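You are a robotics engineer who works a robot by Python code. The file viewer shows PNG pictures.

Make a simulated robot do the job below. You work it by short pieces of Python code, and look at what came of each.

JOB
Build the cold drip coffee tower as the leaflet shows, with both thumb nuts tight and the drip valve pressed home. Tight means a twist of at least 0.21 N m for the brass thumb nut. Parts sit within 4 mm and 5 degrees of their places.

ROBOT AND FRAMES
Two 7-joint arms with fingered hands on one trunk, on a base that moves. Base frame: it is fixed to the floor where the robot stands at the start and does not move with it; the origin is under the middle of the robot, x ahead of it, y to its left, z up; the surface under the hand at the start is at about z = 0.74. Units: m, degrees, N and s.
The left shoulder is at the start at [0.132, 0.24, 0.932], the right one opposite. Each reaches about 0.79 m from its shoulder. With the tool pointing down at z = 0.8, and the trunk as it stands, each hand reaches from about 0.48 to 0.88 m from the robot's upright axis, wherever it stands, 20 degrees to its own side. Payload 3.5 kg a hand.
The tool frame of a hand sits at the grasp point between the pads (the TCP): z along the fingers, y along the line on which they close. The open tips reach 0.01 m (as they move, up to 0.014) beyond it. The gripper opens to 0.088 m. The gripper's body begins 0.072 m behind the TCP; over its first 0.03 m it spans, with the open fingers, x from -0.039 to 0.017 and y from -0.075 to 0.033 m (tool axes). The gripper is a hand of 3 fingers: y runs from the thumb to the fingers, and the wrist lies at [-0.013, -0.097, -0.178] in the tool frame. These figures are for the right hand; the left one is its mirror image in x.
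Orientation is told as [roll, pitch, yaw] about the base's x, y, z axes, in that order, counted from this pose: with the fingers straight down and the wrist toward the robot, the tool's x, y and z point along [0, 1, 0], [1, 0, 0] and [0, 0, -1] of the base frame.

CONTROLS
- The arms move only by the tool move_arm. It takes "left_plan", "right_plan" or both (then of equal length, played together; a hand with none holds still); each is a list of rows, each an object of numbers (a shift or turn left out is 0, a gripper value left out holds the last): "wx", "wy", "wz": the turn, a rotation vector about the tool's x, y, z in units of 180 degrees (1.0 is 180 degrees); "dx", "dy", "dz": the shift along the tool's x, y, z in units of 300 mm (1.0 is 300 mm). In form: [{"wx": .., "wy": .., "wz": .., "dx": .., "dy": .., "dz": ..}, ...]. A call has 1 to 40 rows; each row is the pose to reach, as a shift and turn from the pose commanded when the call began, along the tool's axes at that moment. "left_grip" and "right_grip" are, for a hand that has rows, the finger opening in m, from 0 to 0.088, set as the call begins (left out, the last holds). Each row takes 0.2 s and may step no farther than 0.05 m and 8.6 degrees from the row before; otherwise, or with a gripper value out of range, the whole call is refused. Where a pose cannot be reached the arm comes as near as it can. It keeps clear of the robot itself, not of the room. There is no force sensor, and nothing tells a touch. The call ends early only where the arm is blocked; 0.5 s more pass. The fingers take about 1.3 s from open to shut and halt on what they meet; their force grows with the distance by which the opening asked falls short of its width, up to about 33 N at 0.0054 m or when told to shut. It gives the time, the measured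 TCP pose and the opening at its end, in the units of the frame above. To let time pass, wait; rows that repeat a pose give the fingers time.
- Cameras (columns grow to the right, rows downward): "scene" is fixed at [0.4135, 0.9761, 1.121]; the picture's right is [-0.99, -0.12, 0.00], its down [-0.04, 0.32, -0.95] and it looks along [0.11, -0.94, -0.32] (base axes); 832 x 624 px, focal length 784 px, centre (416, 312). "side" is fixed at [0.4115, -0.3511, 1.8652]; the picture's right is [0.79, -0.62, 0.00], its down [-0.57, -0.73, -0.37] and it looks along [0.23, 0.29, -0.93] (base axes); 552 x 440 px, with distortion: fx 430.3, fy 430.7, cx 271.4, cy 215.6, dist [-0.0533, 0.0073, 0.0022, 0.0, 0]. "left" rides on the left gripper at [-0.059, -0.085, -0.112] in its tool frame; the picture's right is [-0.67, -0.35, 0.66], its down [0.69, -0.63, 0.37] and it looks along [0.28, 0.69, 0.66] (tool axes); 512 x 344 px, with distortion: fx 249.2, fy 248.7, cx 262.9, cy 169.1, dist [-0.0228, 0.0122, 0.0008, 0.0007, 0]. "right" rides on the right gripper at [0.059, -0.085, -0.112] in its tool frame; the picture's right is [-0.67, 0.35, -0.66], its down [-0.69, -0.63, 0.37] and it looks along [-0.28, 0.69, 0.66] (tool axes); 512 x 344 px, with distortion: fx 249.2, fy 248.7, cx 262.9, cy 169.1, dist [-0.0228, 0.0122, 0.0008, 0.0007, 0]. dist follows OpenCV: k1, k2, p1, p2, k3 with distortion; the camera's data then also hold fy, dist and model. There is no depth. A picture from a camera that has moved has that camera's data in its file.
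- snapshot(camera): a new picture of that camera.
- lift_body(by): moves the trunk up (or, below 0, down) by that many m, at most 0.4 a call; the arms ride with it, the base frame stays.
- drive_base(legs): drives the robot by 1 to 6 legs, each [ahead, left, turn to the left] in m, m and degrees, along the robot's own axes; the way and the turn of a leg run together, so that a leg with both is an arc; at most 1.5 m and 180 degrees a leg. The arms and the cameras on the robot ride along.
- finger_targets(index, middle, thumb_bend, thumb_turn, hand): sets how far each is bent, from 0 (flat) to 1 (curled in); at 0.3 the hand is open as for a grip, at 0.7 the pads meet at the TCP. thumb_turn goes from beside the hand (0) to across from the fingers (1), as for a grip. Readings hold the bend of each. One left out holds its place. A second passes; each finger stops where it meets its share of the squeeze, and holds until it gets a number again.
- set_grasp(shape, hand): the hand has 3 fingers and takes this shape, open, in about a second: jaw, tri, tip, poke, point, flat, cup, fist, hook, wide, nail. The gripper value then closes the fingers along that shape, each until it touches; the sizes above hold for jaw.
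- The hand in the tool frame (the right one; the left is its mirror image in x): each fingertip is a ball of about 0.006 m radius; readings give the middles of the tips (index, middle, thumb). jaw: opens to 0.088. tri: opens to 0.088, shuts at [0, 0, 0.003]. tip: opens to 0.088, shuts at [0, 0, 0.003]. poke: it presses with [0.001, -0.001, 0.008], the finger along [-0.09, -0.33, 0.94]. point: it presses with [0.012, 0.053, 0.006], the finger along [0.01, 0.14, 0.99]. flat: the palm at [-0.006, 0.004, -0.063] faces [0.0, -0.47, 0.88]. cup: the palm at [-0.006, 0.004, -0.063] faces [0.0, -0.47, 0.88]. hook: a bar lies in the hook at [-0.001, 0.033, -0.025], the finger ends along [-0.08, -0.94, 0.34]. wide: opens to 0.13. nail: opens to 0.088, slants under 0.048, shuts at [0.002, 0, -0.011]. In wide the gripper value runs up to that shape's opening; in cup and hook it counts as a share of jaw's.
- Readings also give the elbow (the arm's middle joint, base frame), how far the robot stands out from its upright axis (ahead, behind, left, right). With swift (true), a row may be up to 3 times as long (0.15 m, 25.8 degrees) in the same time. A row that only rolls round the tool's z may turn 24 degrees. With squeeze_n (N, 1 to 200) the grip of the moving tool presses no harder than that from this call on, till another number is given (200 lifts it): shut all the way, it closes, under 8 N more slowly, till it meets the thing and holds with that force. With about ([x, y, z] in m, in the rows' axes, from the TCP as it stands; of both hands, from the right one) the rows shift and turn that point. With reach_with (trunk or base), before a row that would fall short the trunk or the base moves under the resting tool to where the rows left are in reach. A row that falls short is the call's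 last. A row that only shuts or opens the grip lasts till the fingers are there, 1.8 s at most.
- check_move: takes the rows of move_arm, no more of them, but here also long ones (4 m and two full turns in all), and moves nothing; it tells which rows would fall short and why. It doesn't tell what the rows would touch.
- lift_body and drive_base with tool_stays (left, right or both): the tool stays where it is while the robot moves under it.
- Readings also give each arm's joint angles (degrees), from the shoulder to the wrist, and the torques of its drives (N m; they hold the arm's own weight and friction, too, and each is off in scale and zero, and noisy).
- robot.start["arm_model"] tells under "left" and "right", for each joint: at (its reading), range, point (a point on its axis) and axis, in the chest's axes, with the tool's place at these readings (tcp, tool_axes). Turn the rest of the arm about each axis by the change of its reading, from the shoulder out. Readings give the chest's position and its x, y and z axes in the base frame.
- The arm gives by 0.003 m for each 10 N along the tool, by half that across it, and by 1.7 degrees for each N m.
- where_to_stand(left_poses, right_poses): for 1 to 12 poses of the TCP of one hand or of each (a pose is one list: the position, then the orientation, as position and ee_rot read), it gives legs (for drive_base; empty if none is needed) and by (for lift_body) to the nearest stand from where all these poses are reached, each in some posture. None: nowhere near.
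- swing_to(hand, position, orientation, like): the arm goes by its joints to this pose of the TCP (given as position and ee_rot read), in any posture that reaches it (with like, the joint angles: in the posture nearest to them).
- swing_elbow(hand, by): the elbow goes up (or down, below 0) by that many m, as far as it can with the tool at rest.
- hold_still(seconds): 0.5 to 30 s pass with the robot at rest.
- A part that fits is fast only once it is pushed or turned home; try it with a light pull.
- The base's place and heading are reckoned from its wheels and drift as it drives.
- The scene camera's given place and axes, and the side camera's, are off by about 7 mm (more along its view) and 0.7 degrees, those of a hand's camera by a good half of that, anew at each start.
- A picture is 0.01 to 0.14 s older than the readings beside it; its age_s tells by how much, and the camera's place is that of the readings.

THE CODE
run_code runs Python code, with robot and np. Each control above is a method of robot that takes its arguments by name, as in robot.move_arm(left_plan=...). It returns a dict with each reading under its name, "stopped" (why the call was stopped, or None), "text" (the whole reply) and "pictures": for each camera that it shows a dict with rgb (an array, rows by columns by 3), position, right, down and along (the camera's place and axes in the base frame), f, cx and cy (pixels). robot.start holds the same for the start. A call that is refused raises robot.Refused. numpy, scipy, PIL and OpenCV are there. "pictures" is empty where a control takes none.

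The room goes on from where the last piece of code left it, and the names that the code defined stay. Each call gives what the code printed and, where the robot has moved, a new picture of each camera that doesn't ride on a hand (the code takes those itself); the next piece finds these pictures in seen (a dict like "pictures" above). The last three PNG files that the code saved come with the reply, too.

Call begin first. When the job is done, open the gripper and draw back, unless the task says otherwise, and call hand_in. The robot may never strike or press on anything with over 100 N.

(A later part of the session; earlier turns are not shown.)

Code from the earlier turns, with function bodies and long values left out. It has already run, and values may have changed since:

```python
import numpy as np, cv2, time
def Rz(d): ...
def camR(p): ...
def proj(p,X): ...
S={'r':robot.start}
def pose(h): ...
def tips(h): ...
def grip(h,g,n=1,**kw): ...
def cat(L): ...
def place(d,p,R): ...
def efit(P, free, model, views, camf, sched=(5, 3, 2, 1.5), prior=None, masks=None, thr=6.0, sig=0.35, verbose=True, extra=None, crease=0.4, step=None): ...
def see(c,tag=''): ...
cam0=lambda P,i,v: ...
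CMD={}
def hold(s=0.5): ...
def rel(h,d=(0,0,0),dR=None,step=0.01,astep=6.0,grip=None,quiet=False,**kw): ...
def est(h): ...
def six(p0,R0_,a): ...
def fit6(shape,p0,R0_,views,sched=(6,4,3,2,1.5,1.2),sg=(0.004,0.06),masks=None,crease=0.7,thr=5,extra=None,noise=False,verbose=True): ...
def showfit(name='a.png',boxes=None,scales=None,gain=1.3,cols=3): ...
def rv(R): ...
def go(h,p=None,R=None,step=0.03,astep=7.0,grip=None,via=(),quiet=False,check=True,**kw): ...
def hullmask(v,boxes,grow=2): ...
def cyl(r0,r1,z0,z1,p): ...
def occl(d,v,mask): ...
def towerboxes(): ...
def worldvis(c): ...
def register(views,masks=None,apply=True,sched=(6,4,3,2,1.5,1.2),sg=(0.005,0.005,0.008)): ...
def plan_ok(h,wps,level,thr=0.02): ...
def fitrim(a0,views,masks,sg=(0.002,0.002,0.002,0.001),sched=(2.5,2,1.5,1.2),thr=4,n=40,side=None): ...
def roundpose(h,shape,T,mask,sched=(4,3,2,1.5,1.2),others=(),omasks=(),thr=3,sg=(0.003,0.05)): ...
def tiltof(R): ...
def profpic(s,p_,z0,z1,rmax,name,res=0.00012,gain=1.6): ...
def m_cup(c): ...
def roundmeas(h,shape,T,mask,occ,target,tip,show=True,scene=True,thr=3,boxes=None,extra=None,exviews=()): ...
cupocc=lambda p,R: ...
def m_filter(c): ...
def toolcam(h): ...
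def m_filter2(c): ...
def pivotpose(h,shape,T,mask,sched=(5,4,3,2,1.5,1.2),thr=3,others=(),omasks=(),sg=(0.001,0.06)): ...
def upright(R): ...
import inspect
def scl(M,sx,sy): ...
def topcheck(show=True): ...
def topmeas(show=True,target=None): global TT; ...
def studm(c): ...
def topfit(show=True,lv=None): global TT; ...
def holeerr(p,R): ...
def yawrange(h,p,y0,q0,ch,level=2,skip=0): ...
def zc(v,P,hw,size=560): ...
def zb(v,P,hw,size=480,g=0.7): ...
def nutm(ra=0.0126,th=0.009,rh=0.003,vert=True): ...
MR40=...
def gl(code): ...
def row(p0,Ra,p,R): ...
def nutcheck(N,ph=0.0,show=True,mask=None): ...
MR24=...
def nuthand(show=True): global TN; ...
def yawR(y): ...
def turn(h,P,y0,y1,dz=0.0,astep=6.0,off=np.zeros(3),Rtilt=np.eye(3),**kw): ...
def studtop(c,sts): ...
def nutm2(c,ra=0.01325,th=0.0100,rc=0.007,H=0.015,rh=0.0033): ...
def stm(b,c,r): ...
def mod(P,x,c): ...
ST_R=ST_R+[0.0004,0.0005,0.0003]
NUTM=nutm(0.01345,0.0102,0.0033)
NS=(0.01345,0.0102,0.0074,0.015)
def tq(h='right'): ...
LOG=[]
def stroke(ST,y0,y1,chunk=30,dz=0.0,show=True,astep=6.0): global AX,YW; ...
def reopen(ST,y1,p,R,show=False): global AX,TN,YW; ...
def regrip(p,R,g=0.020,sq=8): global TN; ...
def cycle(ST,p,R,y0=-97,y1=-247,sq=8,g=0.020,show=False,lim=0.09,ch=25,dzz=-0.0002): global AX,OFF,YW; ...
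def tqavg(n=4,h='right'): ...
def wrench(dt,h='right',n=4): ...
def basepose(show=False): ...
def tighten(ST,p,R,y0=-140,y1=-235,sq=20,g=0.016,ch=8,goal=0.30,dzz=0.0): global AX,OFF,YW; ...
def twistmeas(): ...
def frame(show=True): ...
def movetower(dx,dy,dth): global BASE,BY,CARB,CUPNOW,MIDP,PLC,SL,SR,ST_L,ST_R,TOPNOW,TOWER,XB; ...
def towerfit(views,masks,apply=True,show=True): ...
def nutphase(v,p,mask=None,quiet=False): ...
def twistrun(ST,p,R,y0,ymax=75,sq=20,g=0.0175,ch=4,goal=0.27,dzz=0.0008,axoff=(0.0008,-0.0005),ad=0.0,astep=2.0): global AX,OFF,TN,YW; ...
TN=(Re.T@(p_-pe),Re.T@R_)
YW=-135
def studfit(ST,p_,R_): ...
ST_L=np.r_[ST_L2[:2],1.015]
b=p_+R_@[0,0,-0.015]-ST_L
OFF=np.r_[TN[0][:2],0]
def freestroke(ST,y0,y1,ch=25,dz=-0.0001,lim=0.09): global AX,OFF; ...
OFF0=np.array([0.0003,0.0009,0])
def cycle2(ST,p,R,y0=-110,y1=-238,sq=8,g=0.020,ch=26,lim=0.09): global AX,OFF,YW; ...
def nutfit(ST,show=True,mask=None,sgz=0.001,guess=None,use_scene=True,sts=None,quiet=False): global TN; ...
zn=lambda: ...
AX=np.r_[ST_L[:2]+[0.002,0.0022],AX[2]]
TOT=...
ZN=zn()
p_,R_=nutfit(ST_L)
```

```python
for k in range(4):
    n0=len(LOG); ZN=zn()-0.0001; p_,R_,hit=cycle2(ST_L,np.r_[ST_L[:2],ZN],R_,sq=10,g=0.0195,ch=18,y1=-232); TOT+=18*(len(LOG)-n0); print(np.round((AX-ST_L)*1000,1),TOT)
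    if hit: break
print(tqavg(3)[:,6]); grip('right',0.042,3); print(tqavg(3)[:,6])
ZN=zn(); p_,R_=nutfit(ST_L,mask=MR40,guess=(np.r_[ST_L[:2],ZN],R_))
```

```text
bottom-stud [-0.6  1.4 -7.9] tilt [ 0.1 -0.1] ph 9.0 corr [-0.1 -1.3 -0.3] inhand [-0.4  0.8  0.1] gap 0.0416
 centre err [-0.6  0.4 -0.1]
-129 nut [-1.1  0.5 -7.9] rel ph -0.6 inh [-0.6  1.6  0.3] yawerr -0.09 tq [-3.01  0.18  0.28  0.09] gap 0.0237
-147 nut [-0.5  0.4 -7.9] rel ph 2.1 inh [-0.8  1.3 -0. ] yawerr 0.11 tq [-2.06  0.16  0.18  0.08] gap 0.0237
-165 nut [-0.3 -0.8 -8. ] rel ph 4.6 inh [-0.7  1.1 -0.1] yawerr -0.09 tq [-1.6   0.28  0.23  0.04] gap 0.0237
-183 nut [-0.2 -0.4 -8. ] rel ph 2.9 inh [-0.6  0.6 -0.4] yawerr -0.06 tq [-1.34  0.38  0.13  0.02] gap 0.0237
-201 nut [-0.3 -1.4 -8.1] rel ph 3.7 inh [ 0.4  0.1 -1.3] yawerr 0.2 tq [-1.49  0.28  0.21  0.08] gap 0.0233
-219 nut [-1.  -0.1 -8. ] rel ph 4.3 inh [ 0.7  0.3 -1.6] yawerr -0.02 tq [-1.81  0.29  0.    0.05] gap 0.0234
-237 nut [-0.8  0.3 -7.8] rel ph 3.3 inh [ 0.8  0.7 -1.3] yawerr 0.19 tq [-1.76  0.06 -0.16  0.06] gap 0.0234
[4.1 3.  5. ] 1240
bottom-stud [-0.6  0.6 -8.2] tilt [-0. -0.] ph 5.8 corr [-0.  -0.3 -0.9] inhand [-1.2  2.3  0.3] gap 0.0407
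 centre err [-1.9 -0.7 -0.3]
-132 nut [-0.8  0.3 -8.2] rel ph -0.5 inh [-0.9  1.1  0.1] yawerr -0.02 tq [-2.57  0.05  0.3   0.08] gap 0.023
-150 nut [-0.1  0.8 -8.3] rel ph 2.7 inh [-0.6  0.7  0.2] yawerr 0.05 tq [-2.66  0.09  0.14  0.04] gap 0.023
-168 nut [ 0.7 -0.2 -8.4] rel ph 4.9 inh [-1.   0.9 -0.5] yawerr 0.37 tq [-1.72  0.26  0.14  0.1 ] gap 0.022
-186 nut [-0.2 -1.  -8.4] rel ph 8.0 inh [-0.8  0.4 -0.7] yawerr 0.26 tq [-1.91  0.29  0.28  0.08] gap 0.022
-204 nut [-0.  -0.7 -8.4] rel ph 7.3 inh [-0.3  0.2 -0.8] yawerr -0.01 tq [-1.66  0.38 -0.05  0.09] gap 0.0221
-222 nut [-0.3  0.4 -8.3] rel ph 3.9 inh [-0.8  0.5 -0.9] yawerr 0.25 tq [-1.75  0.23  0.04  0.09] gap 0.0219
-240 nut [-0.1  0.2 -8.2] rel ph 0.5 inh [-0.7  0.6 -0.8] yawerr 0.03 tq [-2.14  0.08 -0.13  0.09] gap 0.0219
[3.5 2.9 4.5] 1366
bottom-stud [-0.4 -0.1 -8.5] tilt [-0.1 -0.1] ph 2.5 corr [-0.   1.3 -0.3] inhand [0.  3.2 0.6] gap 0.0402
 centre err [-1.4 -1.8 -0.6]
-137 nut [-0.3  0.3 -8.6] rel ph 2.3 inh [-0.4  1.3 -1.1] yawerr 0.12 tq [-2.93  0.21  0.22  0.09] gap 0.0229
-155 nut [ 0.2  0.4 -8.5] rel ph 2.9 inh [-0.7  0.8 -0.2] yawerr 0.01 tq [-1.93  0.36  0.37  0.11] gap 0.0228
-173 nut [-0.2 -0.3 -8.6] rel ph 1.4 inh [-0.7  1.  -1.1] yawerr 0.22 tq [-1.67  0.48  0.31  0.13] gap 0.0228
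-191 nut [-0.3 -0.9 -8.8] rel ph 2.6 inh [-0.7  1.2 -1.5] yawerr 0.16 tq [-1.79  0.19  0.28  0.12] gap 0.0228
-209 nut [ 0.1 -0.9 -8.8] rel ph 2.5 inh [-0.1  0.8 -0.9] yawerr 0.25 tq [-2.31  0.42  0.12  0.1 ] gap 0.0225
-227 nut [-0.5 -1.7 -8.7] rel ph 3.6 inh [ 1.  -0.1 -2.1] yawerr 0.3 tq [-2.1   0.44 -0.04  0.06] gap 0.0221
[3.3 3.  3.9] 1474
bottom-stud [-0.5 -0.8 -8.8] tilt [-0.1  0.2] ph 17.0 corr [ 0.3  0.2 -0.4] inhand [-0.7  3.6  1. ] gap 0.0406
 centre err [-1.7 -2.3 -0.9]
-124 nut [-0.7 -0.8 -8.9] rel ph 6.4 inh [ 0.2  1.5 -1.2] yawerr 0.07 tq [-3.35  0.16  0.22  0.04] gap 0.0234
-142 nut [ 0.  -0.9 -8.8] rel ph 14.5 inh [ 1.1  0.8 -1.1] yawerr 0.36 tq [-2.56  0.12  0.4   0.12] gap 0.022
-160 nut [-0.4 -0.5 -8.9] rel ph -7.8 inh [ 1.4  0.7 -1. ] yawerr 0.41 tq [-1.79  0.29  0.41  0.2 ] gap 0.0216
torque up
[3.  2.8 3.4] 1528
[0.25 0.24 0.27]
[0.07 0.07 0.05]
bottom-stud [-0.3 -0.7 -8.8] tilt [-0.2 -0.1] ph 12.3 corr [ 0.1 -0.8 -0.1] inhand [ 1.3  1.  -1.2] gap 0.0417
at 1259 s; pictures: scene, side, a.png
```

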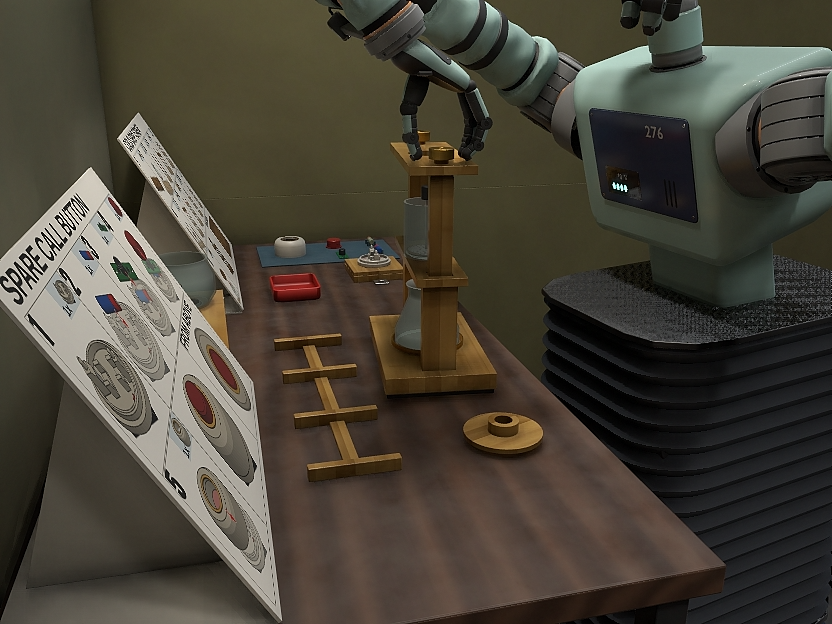

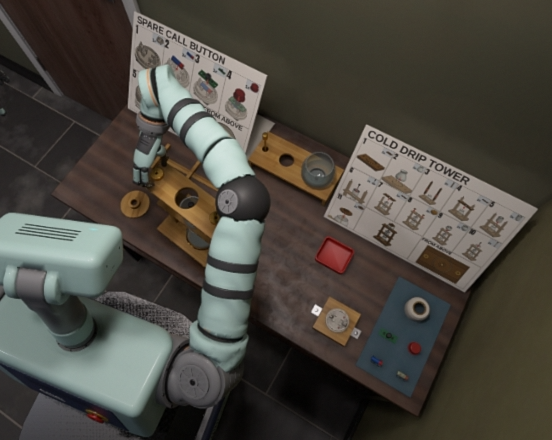

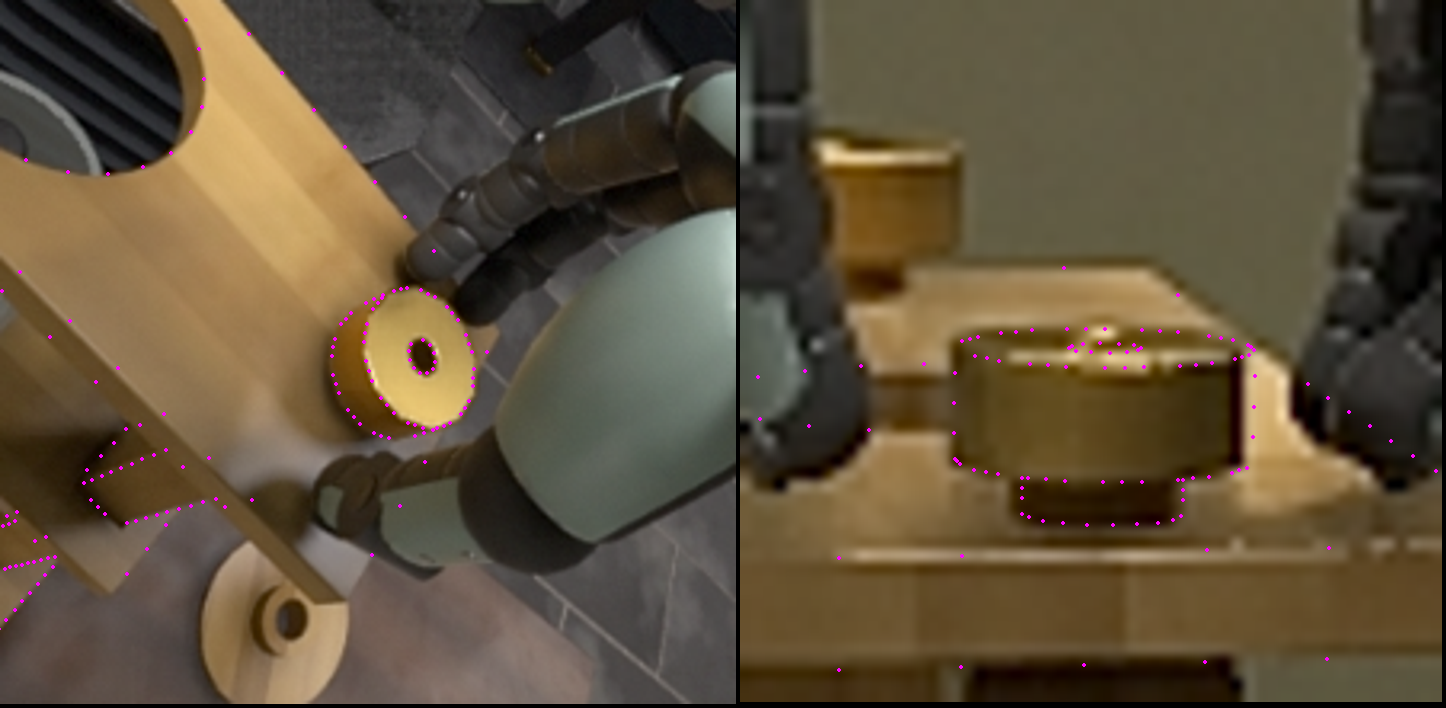

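```python
ZN=1.0211; ph,_=nutphase(S['fit']['views'][0],p_-S['corr'])
OFF0=np.array([0.0008,0.0011,0]); y0=-140+((ph+140+15)%30-15); print(y0)
p_,R_=twistrun(ST_L,np.r_[ST_L[:2],ZN],Rz(ph),y0,g=0.016,goal=0.28,dzz=-0.0018,axoff=(0.0018,0.0018),ymax=64)
p_,R_=nutfit(ST_L,True,mask=MR40,guess=(np.r_[ST_L[:2],ZN],R_)); nutphase(S['fit']['views'][0],p_-S['corr']); print(basepose())
```

```text
flat normal at 13.4, amp 0.18 mm, r 13.5, n 180, res 0.08
-136.59126538427432
bottom-stud [-0.5 -0.9 -8.8] tilt [-0.3  0.2] ph 13.9 corr [ 1.   0.1 -0.9] inhand [ 1.3  1.1 -0.3] gap 0.0417
  flat normal at 12.1, amp 0.16 mm, r 13.8, n 179, res 0.08
 centre err [ 0.3 -0.4  0.3]
bottom-stud [-0.9 -0.9 -9. ] tilt [-0.2  0.2] ph 14.1 corr [ 1.1  0.3 -0.5] inhand [1.  1.8 0.1] gap 0.0214
-140 twist 0.022 (full 0.015) F [-0.7 -0.  -2.4] ph 12.5 inh [ 0.5  1.  -0.6] nut [-0.4 -0.5 -8.8] gap 0.0208 ye 0.16 tipx [ 7.7 -7.9 -0.8] y [ 17.5  15.9 -15.8]
-144 twist 0.078 (full 0.090) F [-0.9  0.3  0. ] ph 11.3 inh [ 0.3  1.2 -0.8] nut [-1.  -0.9 -8.9] gap 0.0203 ye 0.36 tipx [ 7.4 -7.2 -2.1] y [ 17.1  16.5 -16.8]
-148 twist 0.059 (full 0.054) F [-0.6  0.8  0.9] ph 10.2 inh [ 0.3  1.2 -0.6] nut [-0.8 -0.6 -8.8] gap 0.0199 ye 0.54 tipx [ 7.4 -7.2 -2.1] y [ 17.1  16.5 -16.8]
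-152 twist 0.172 (full 0.187) F [-1.1  1.1  1.1] ph 6.2 inh [ 0.6  1.3 -0.3] nut [-0.6 -0.5 -8.8] gap 0.0205 ye 0.29 tipx [ 7.4 -7.2 -0.4] y [ 17.1  15.7 -16. ]
-156 twist 0.203 (full 0.172) F [-0.3  1.6  1.2] ph 2.1 inh [ 1.   1.3 -0.4] nut [-0.7 -0.7 -8.8] gap 0.0205 ye 0.31 tipx [ 7.4 -6.9 -0.5] y [ 17.1  16.  -15.7]
-160 twist 0.222 (full 0.179) F [0.2 1.9 1.4] ph 27.7 inh [ 0.9  1.  -0.5] nut [-0.3 -0.5 -8.8] gap 0.0205 ye 0.68 tipx [ 7.4 -6.9 -0.5] y [ 17.1  16.  -15.7]
-164 twist 0.222 (full 0.172) F [-0.1  2.1  0.5] ph 24.8 inh [ 1.1  1.  -0.7] nut [-0.7 -0.6 -8.9] gap 0.0205 ye 0.45 tipx [ 7.4 -6.9 -0.5] y [ 17.1  16.  -15.7]
-168 twist 0.284 (full 0.217) F [ 0.2  2.1 -0.4] ph 21.6 inh [ 0.8  0.8 -0.4] nut [-0.3 -0.5 -8.8] gap 0.0205 ye 0.57 tipx [ 7.4 -6.9 -0.5] y [ 17.1  16.  -15.7]
goal free j7 0.07250000000000001 0.06666666666666667 ph0 12.1
bottom-stud [-0.3 -0.6 -8.7] tilt [-0.2 -0.3] ph 21.2 corr [ 1.3  0.1 -0.7] inhand [ 0.3  0.4 -0.1] gap 0.0425
  flat normal at 22.6, amp 0.16 mm, r 13.3, n 180, res 0.07
(array([-0.5,  0.9,  0. ]), array([-0.17, -0.01,  0.18]))
at 1281 s; pictures: scene, side, a.png
```

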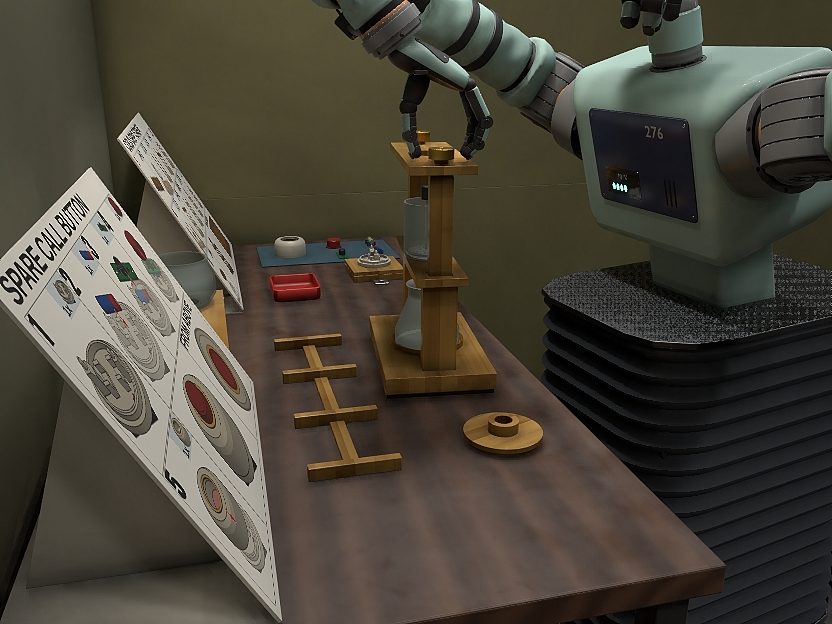

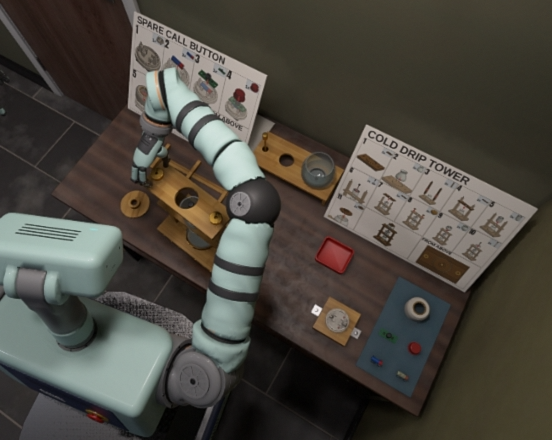

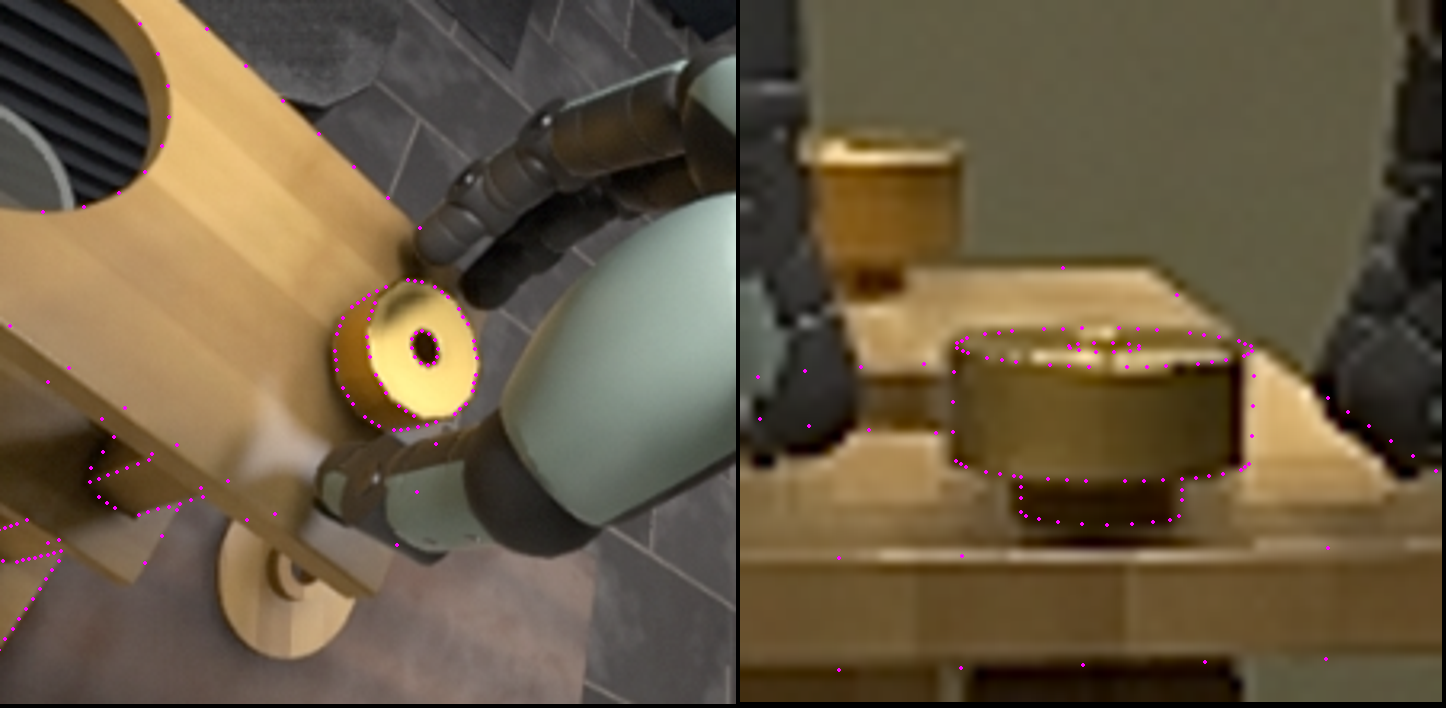

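```python
def twistrun(ST,p,R,y0,ymax=75,sq=20,g=0.016,ch=4,goal=0.27,dzz=0.0008,axoff=(0.0008,-0.0005),astep=2.0):
    global AX,YW,OFF,TN
    OFF=OFF0.copy(); AX=np.r_[p[:2]+axoff,p[2]+dzz]
    go('right',AX+[0,0,0.004]-yawR(y0)@OFF,yawR(y0),step=0.006,astep=6,quiet=True); turn('right',AX,y0,y0,off=OFF); hold(0.5); YW=y0
    p,R=nutfit(ST,False,mask=MR40,guess=(p,R)); ph0,_=nutphase(S['fit']['views'][0],p-S['corr'])
    pe,Re=S['pe']; e=p-S['corr']-(pe+Re@OFF); print(' centre err',np.round(e*1000,1))
    if np.linalg.norm(e[:2])>0.001: AX[:2]+=0.6*e[:2]; turn('right',AX,y0,y0,off=OFF)
    B0=tqavg(4).mean(0); regrip(p,R,g,sq); y=y0; p,R=nutfit(ST,False); x0=TN[0][0]; why='end'; prev=0; H=[]
    while y-ch>=y0-ymax:
        turn('right',AX,y,y-ch,off=OFF,astep=astep); y-=ch; YW=y; T1=tq()
        bad=lambda T_: np.abs(T_[4:6]-B0[4:6]).max()>0.8 or S['r']['right_finger_gap']<0.0165
        if bad(T1): why='force/gap'; H=[]; break
        hold(0.5); T2=tq(); p,R=nutfit(ST,False,quiet=True); v=S['fit']['views'][0]; ph,am=nutphase(v,p-S['corr'],MR24,True); H=[T1,T2]
        dt=(T1+T2)/2-B0; tw=dt[6]/0.8; pp,RR=pose('right'); tp=(tips('right')-pp)@RR*1000
        print(int(y),'twist %.3f'%tw,'d56',np.round(dt[4:6],2),'ph %.1f'%ph,'inh',np.round(TN[0]*1000,1),'nut',np.round((p+R@[0,0,-0.015]-ST)[:2]*1000,1),'gap',S['r']['right_finger_gap'],'ye',rv(S['pe'][1]@yawR(y).T)[2],'thumbx',np.round(tp[2,0],1))
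        if bad(T2) or abs(TN[0][0]-x0)>0.0025: why='slip'; break
        if 0.5*(tw+prev)>goal-0.01: why='goal'; H+=list(tqavg(2)); break
        prev=tw
    grip('right',0.042,3); B1=tqavg(5).mean(0); print(why,'free j7',round(B0[6],3),round(B1[6],3),'ph0',round(ph0,1))
    if H: w_,sw,_=wrench(np.mean(H,0)-B1); print('held j7',np.round(np.array(H)[:,6],2),'wrench',np.round(w_,3),'sd',round(sw[5],3))
    return p,R
ph=22.6; y0=-140+((ph+140+15)%30-15); print(y0)
p_,R_=twistrun(ST_L,np.r_[ST_L[:2],ZN],Rz(ph),y0,goal=0.35,dzz=-0.0018,axoff=(0.0018,0.0018),ymax=64)
p_,R_=nutfit(ST_L,True,mask=MR40,guess=(np.r_[ST_L[:2],ZN],R_)); nutphase(S['fit']['views'][0],p_-S['corr']); print(basepose())
```

```text
-127.4
bottom-stud [-0.3 -0.6 -8.9] tilt [-0.1  0.1] ph 22.5 corr [-0.7 -0.1  0.4] inhand [ 1.5  1.4 -0.1] gap 0.0425
  flat normal at 22.5, amp 0.18 mm, r 13.7, n 176, res 0.06
 centre err [ 0.4 -0.6  0.1]
bottom-stud [-0.2 -1.1 -8.9] tilt [-0.1 -0.1] ph 20.5 corr [-0.7 -0.4  0.6] inhand [ 1.8  1.6 -0.2] gap 0.02
-131 twist 0.019 d56 [ 0.05 -0.09] ph 22.4 inh [ 1.4  1.3 -0.4] nut [-0.5 -0.4] gap 0.0197 ye 0.15 thumbx -1.2
-135 twist 0.037 d56 [ 0.12 -0.04] ph 23.5 inh [ 0.9  1.1 -0.2] nut [-0.7 -0.5] gap 0.0191 ye 0.04 thumbx -0.9
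-139 twist 0.087 d56 [ 0.09 -0.  ] ph 25.4 inh [ 1.   0.8 -0.5] nut [-0.6 -0.5] gap 0.019 ye 0.54 thumbx -2.0
-143 twist 0.212 d56 [0.06 0.28] ph 22.1 inh [2.7 0.9 0.1] nut [ 0.1 -0.9] gap 0.0187 ye 0.41 thumbx -1.0
-147 twist 0.375 d56 [-0.34  0.03] ph 19.7 inh [3.8 1.7 0.2] nut [-0.3 -1.9] gap 0.0181 ye 0.3 thumbx -0.2
-151 twist 0.375 d56 [-0.31  0.16] ph 19.0 inh [ 4.   0.4 -0.6] nut [ 0.3 -1.3] gap 0.0179 ye 0.73 thumbx -0.7
goal free j7 0.055 0.074 ph0 22.5
held j7 [0.36 0.35 0.34 0.32] wrench [ 0.996 -3.934 -2.983 -0.003 -0.006 -0.199] sd 0.052
bottom-stud [ 0.  -0.7 -8.8] tilt [-0.1 -0.4] ph 19.7 corr [0.7 0.7 0.6] inhand [0.7 0.7 0.2] gap 0.0422
  flat normal at 21.2, amp 0.16 mm, r 13.4, n 180, res 0.07
(array([-0.5,  1. ,  0. ]), array([-0.15, -0.01,  0.18]))
at 1303 s; pictures: scene, side, a.png
```

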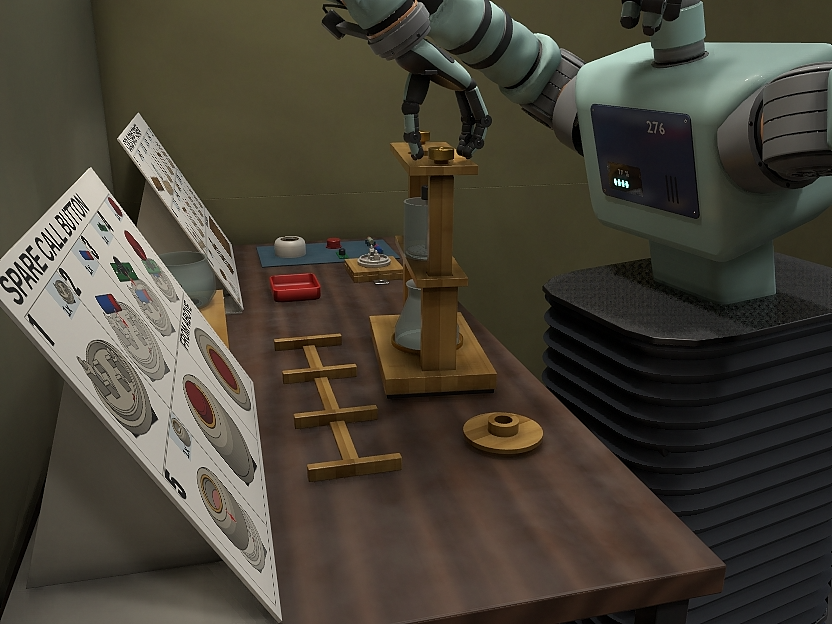

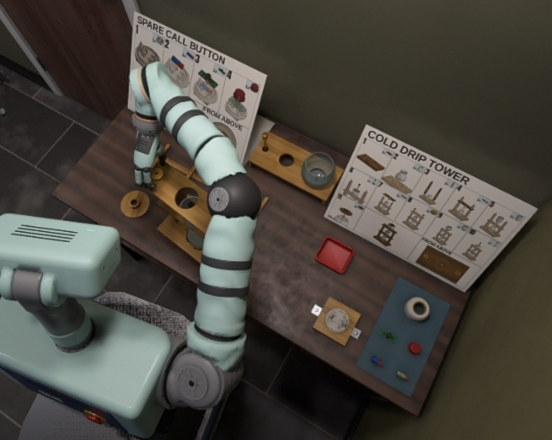

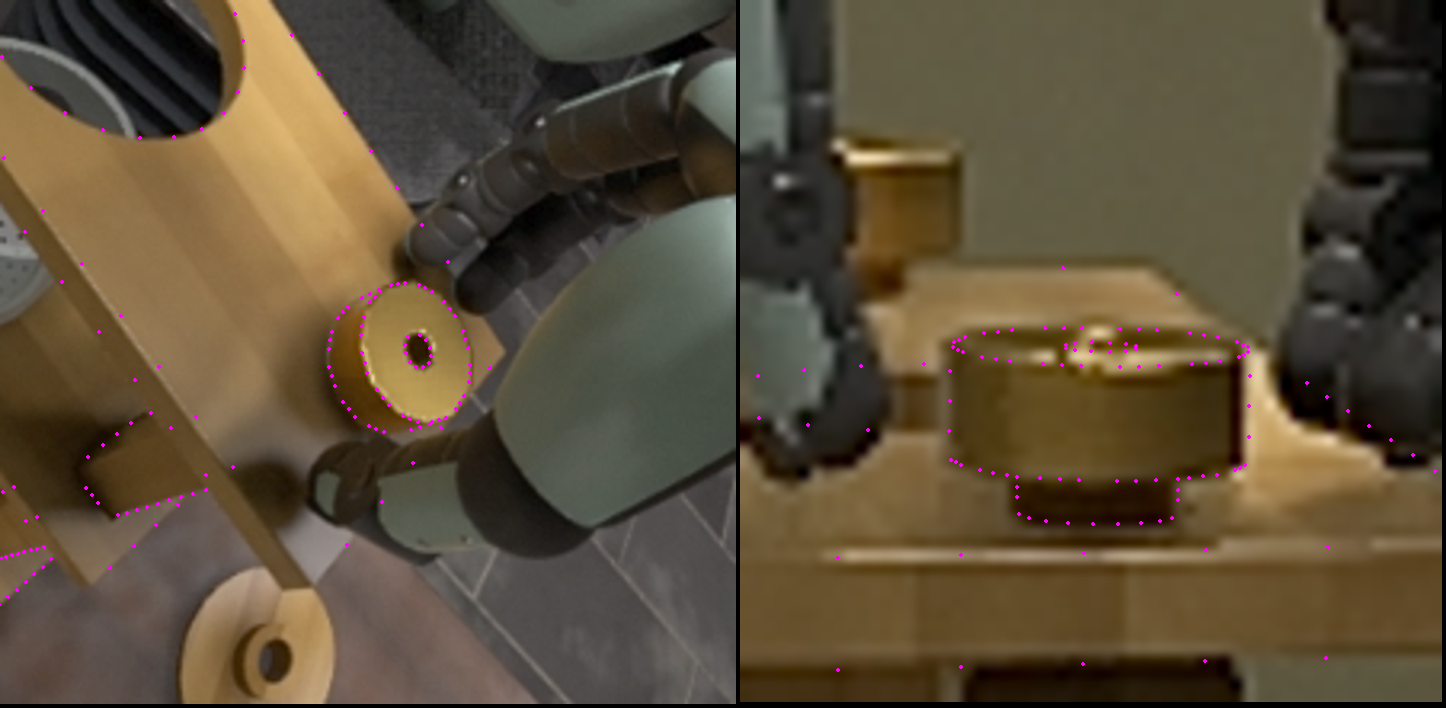

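```python
OFF0=np.array([0.0002,0.0011,0])
ph=21.2; y0=-140+((ph+3+140+15)%30-15); print(y0)
p_,R_=twistrun(ST_L,np.r_[ST_L[:2],ZN],Rz(ph),y0,goal=0.45,sq=30,g=0.014,ch=3,dzz=-0.0022,axoff=(0.0018,0.0018),ymax=54,astep=3)
p_,R_=nutfit(ST_L,True,mask=MR40,guess=(np.r_[ST_L[:2],ZN],R_)); nutphase(S['fit']['views'][0],p_-S['corr']); print(basepose())
```

```text
-125.80000000000001
bottom-stud [-0.2 -0.7 -8.9] tilt [-0.  -0.1] ph 21.8 corr [ 1.1  1.4 -1.5] inhand [ 0.9  1.7 -0.8] gap 0.0421
  flat normal at 20.8, amp 0.19 mm, r 13.6, n 174, res 0.10
 centre err [ 0.2 -0.9  0.8]
bottom-stud [-0.9 -1.2 -9. ] tilt [-0.1  0.1] ph 20.3 corr [ 1.   1.  -0.9] inhand [ 0.3  1.7 -0. ] gap 0.0168
-128 twist -0.053 d56 [ 0.03 -0.13] ph 21.9 inh [ 0.6  0.6 -0.2] nut [-0.2 -0.6] gap 0.0173 ye -0.05 thumbx -0.9
-131 twist 0.022 d56 [ 0.14 -0.06] ph 20.0 inh [ 1.   1.  -0.3] nut [-0.4 -0.5] gap 0.0165 ye 0.52 thumbx -0.2
-134 twist 0.059 d56 [0.09 0.02] ph 21.3 inh [ 0.3  0.8 -0.4] nut [-0.3 -0.2] gap 0.0169 ye 0.35 thumbx -0.4
-137 twist 0.072 d56 [ 0.13 -0.11] ph 16.6 inh [-0.3  0.6 -0.6] nut [-0.4 -0.3] gap 0.0165 ye 0.45 thumbx -1.2
force/gap free j7 0.078 0.07 ph0 20.8
bottom-stud [ 0.  -0.9 -8.9] tilt [-0.4  0.1] ph 17.7 corr [ 0.3 -0.2  0. ] inhand [ 1.1  0.6 -0.7] gap 0.0415
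  flat normal at 17.0, amp 0.21 mm, r 13.8, n 178, res 0.09
(array([-0.5,  0.9,  0. ]), array([-0.15, -0.01,  0.15]))
at 1321 s; pictures: scene, side, a.png
```

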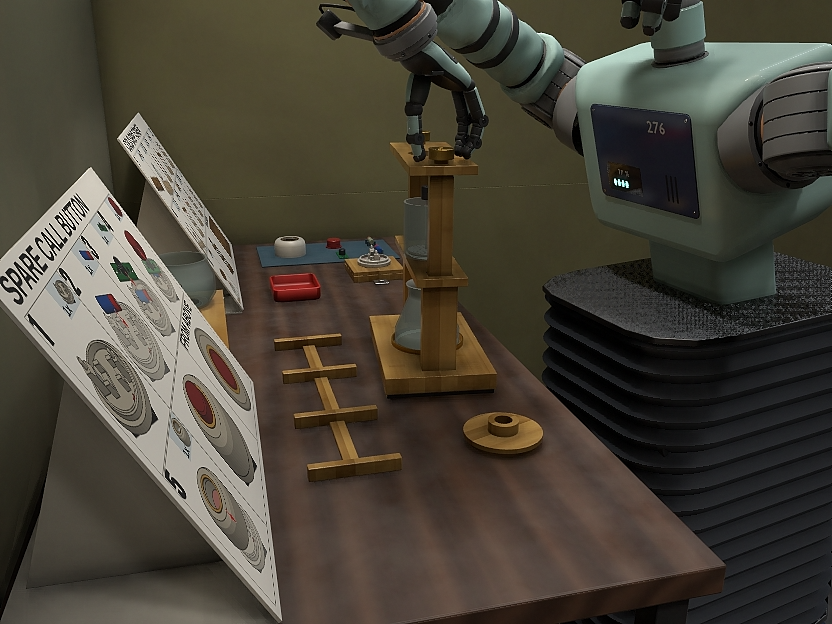

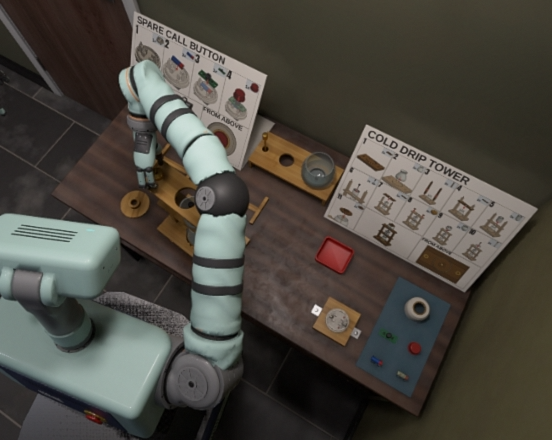

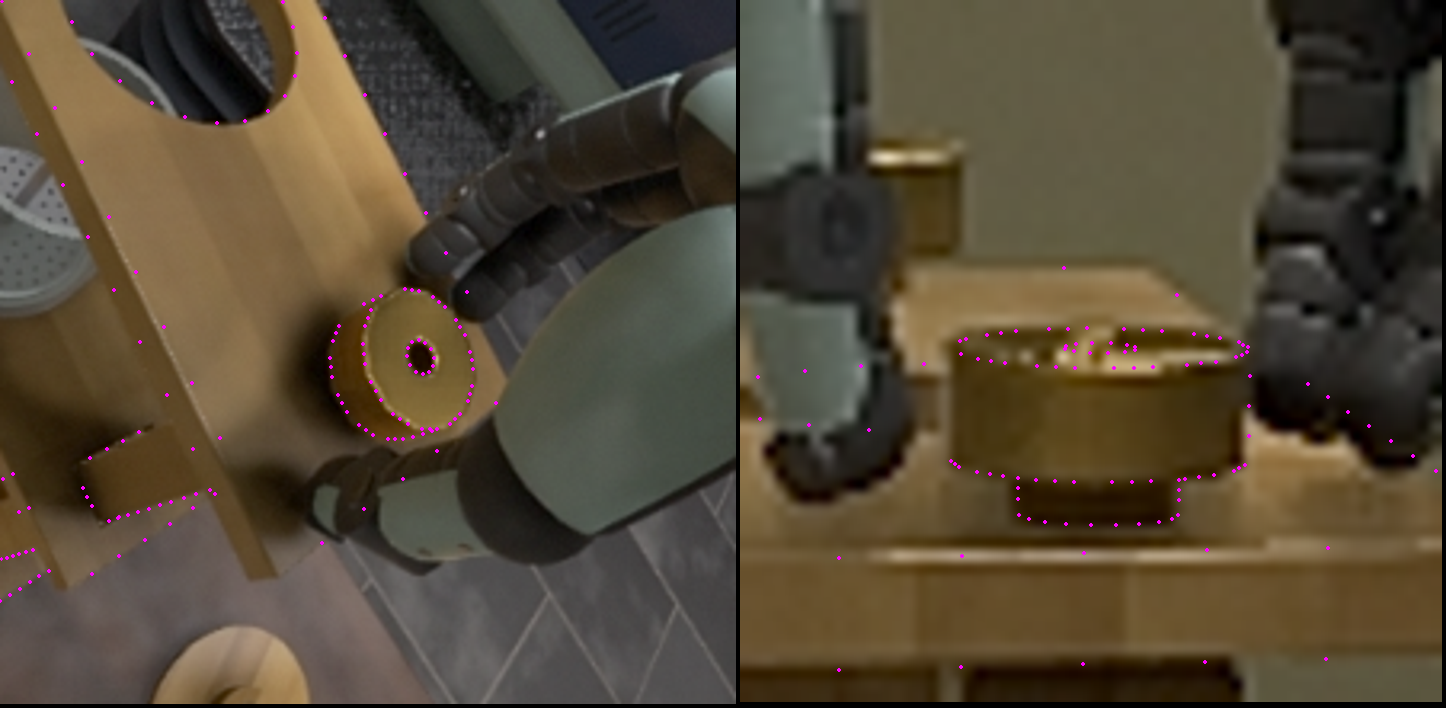

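```python
src=inspect.getsource(twistrun).replace("S['r']['right_finger_gap']<0.0165","S['r']['right_finger_gap']<g+0.0006")
exec(src)
ph=17.0; y0=-140+((ph+3+140+15)%30-15); print(y0)
p_,R_=twistrun(ST_L,np.r_[ST_L[:2],ZN],Rz(ph),y0,goal=0.45,sq=30,g=0.014,ch=3,dzz=-0.0022,axoff=(0.0018,0.0018),ymax=54,astep=3)
p_,R_=nutfit(ST_L,True,mask=MR40,guess=(np.r_[ST_L[:2],ZN],R_)); nutphase(S['fit']['views'][0],p_-S['corr']); print(basepose())
```

```text
-130.0
bottom-stud [-0.   0.1 -8.8] tilt [-0.1 -0.1] ph 17.8 corr [-0.3 -0.1 -0.5] inhand [ 1.8  1.3 -1.1] gap 0.0415
  flat normal at 17.2, amp 0.18 mm, r 13.4, n 169, res 0.11
 centre err [ 1.1 -1.2  1.1]
bottom-stud [-0.6 -0.9 -8.9] tilt [-0.1  0.2] ph 18.5 corr [-0.7  0.4 -1.4] inhand [ 0.2  1.9 -1. ] gap 0.0179
-133 twist -0.041 d56 [-0.06 -0.08] ph 18.7 inh [-0.1  1.9 -0.9] nut [-0.6 -0.6] gap 0.0166 ye 0.44 thumbx -0.9
-136 twist 0.022 d56 [-0.1  -0.01] ph 16.5 inh [-0.3  1.4 -1. ] nut [-0.4 -0.5] gap 0.0175 ye 0.26 thumbx -0.7
-139 twist 0.047 d56 [ 0.07 -0.07] ph 16.6 inh [-1.   1.2 -1.2] nut [-0.5 -0.5] gap 0.0175 ye 0.42 thumbx -2.6
-142 twist 0.147 d56 [0.13 0.06] ph 16.2 inh [-1.4  1.2 -1.2] nut [-0.6 -0.3] gap 0.0175 ye 0.36 thumbx -2.6
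-145 twist 0.197 d56 [0.07 0.05] ph 12.6 inh [-0.5  1.1 -1.1] nut [-0.4 -0.6] gap 0.017 ye 0.39 thumbx -1.1
-148 twist 0.341 d56 [-0.   0.3] ph 11.4 inh [-0.9  0.8 -1.1] nut [-0.1 -0.2] gap 0.017 ye 0.57 thumbx -1.6
-151 twist 0.366 d56 [-0.05  0.23] ph 4.8 inh [ 0.7  0.1 -0.7] nut [ 0.3 -0.3] gap 0.0177 ye 0.45 thumbx 1.3
-154 twist 0.359 d56 [-0.08  0.36] ph 3.1 inh [ 0.5  0.5 -0.6] nut [ 0.2 -0.5] gap 0.0176 ye 0.69 thumbx 1.3
-157 twist 0.372 d56 [-0.03  0.43] ph 2.8 inh [ 1.   0.  -0.4] nut [ 0.2 -0.6] gap 0.0168 ye 0.48 thumbx -1.1
-160 twist 0.366 d56 [-0.04  0.47] ph 2.4 inh [ 1.3 -0.3 -1.2] nut [ 0.1 -0.6] gap 0.0175 ye 0.59 thumbx -0.7
-163 twist 0.447 d56 [-0.21  0.52] ph 4.0 inh [ 1.5 -0.1 -1.1] nut [ 0.3 -0.8] gap 0.0175 ye 0.29 thumbx -0.7
-166 twist 0.441 d56 [-0.03  0.62] ph 4.6 inh [ 2.  -0.3 -1.1] nut [ 0.2 -0.7] gap 0.0176 ye 0.85 thumbx -0.7
goal free j7 0.068 0.074 ph0 17.2
held j7 [0.42 0.42 0.4  0.42] wrench [ 0.297 -4.919 -1.703 -0.011 -0.002 -0.243] sd 0.049
bottom-stud [-0.1 -0.6 -8.8] tilt [-0.2 -0.2] ph 5.4 corr [-0.3  0.2 -0.4] inhand [-1.3  1.  -0.9] gap 0.0422
  flat normal at 4.1, amp 0.15 mm, r 13.3, n 180, res 0.06
(array([-0.5,  0.9,  0. ]), array([-0.16, -0.01,  0.16]))
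at 1348 s; pictures: scene, side, a.png
```

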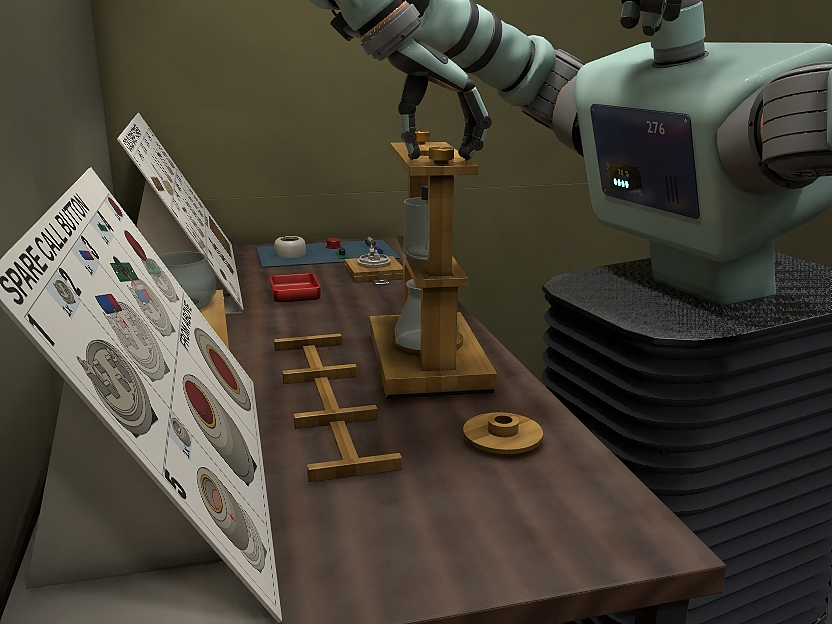

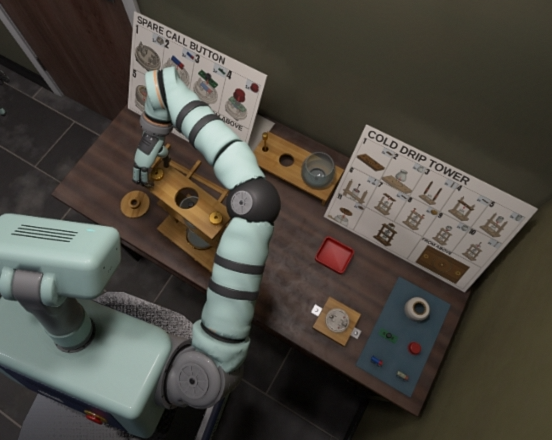

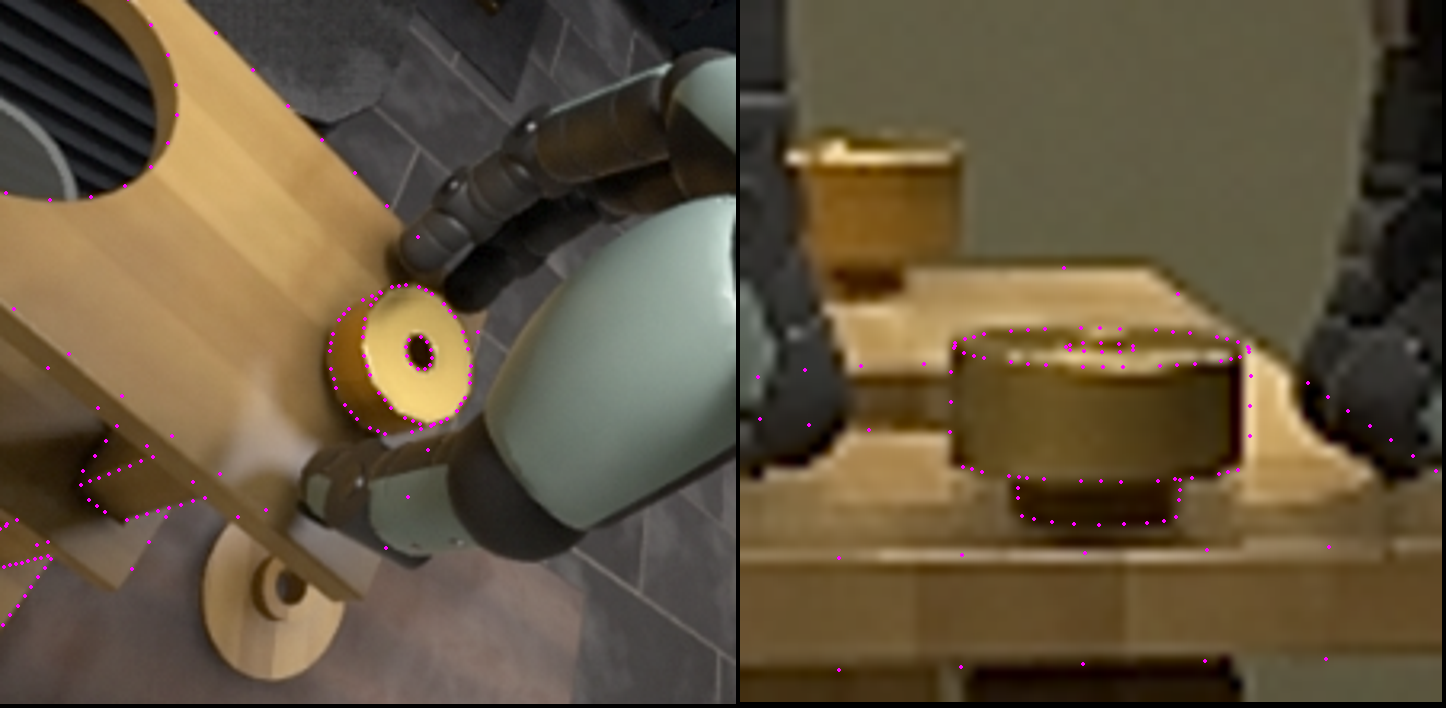

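```python
ph=4.1; y0=-140+((ph+5+140+15)%30-15); print(y0)
OFF0=np.array([-0.0002,0.0011,0])
p_,R_=twistrun(ST_L,np.r_[ST_L[:2],ZN],Rz(ph),y0,goal=0.43,sq=33,g=0.013,ch=3,dzz=-0.0022,axoff=(0.0018,0.0012),ymax=42,astep=3)
p_,R_=nutfit(ST_L,True,mask=MR40,guess=(np.r_[ST_L[:2],ZN],R_)); nutphase(S['fit']['views'][0],p_-S['corr']); print(basepose())
```

```text
-140.9
bottom-stud [-0.  -0.4 -8.8] tilt [-0.2  0.2] ph 5.4 corr [-0.6  0.  -0.8] inhand [-1.4  0.8 -0.7] gap 0.0422
  flat normal at 4.2, amp 0.18 mm, r 13.7, n 178, res 0.08
 centre err [-0.5  1.2  0.7]
bottom-stud [-0.3 -0.7 -8.9] tilt [-0.  0.] ph 6.0 corr [ 0.3  0.3 -0.1] inhand [-0.4  1.9 -1. ] gap 0.0175
-143 twist 0.028 d56 [0.2  0.18] ph 6.2 inh [-1.1  1.2 -0.8] nut [ 0.  -0.2] gap 0.0177 ye 0.24 thumbx -0.5
-146 twist 0.047 d56 [0.32 0.11] ph 5.6 inh [-1.7  1.5 -0.7] nut [-0.4 -0.2] gap 0.0177 ye 0.43 thumbx -2.1
-149 twist 0.047 d56 [0.36 0.08] ph 3.9 inh [-2.6  1.7 -1.1] nut [-1.  -0.2] gap 0.0173 ye 0.62 thumbx -2.1
-152 twist 0.116 d56 [ 0.15 -0.13] ph 4.7 inh [-1.9  2.  -1. ] nut [-0.7 -0.6] gap 0.017 ye 0.62 thumbx -2.1
-155 twist 0.203 d56 [ 0.16 -0.08] ph 4.1 inh [-2.5  1.6 -0.5] nut [-0.5 -0.1] gap 0.0169 ye 0.82 thumbx -2.1
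-158 twist 0.234 d56 [0.28 0.15] ph 29.8 inh [-1.6  1.9 -0.6] nut [-0.5 -0.4] gap 0.0172 ye 0.63 thumbx -1.0
-161 twist 0.341 d56 [0.25 0.18] ph 25.6 inh [-0.8  1.1 -0.5] nut [-0.1 -0.4] gap 0.017 ye 0.54 thumbx 0.8
-164 twist 0.353 d56 [0.22 0.26] ph 24.7 inh [-0.9  1.3 -0.8] nut [-0.2 -0.3] gap 0.0171 ye 0.4 thumbx -0.1
-167 twist 0.334 d56 [0.21 0.18] ph 22.2 inh [-1.   1.1 -0.3] nut [-0.2 -0.1] gap 0.0171 ye 0.76 thumbx -0.1
force/gap free j7 0.073 -0.134 ph0 4.2
bottom-stud [ 2.1 -0.2 -9. ] tilt [-0. -0.] ph 27.4 corr [1.4 0.2 0.8] inhand [-0.8 -1.9  2.5] gap 0.0422
  flat normal at 27.5, amp 0.29 mm, r 13.3, n 151, res 0.41
(array([-3. , -2.7,  0.1]), array([-0.06,  0.03, -0.03]))
at 1374 s; pictures: scene, side, a.png
```

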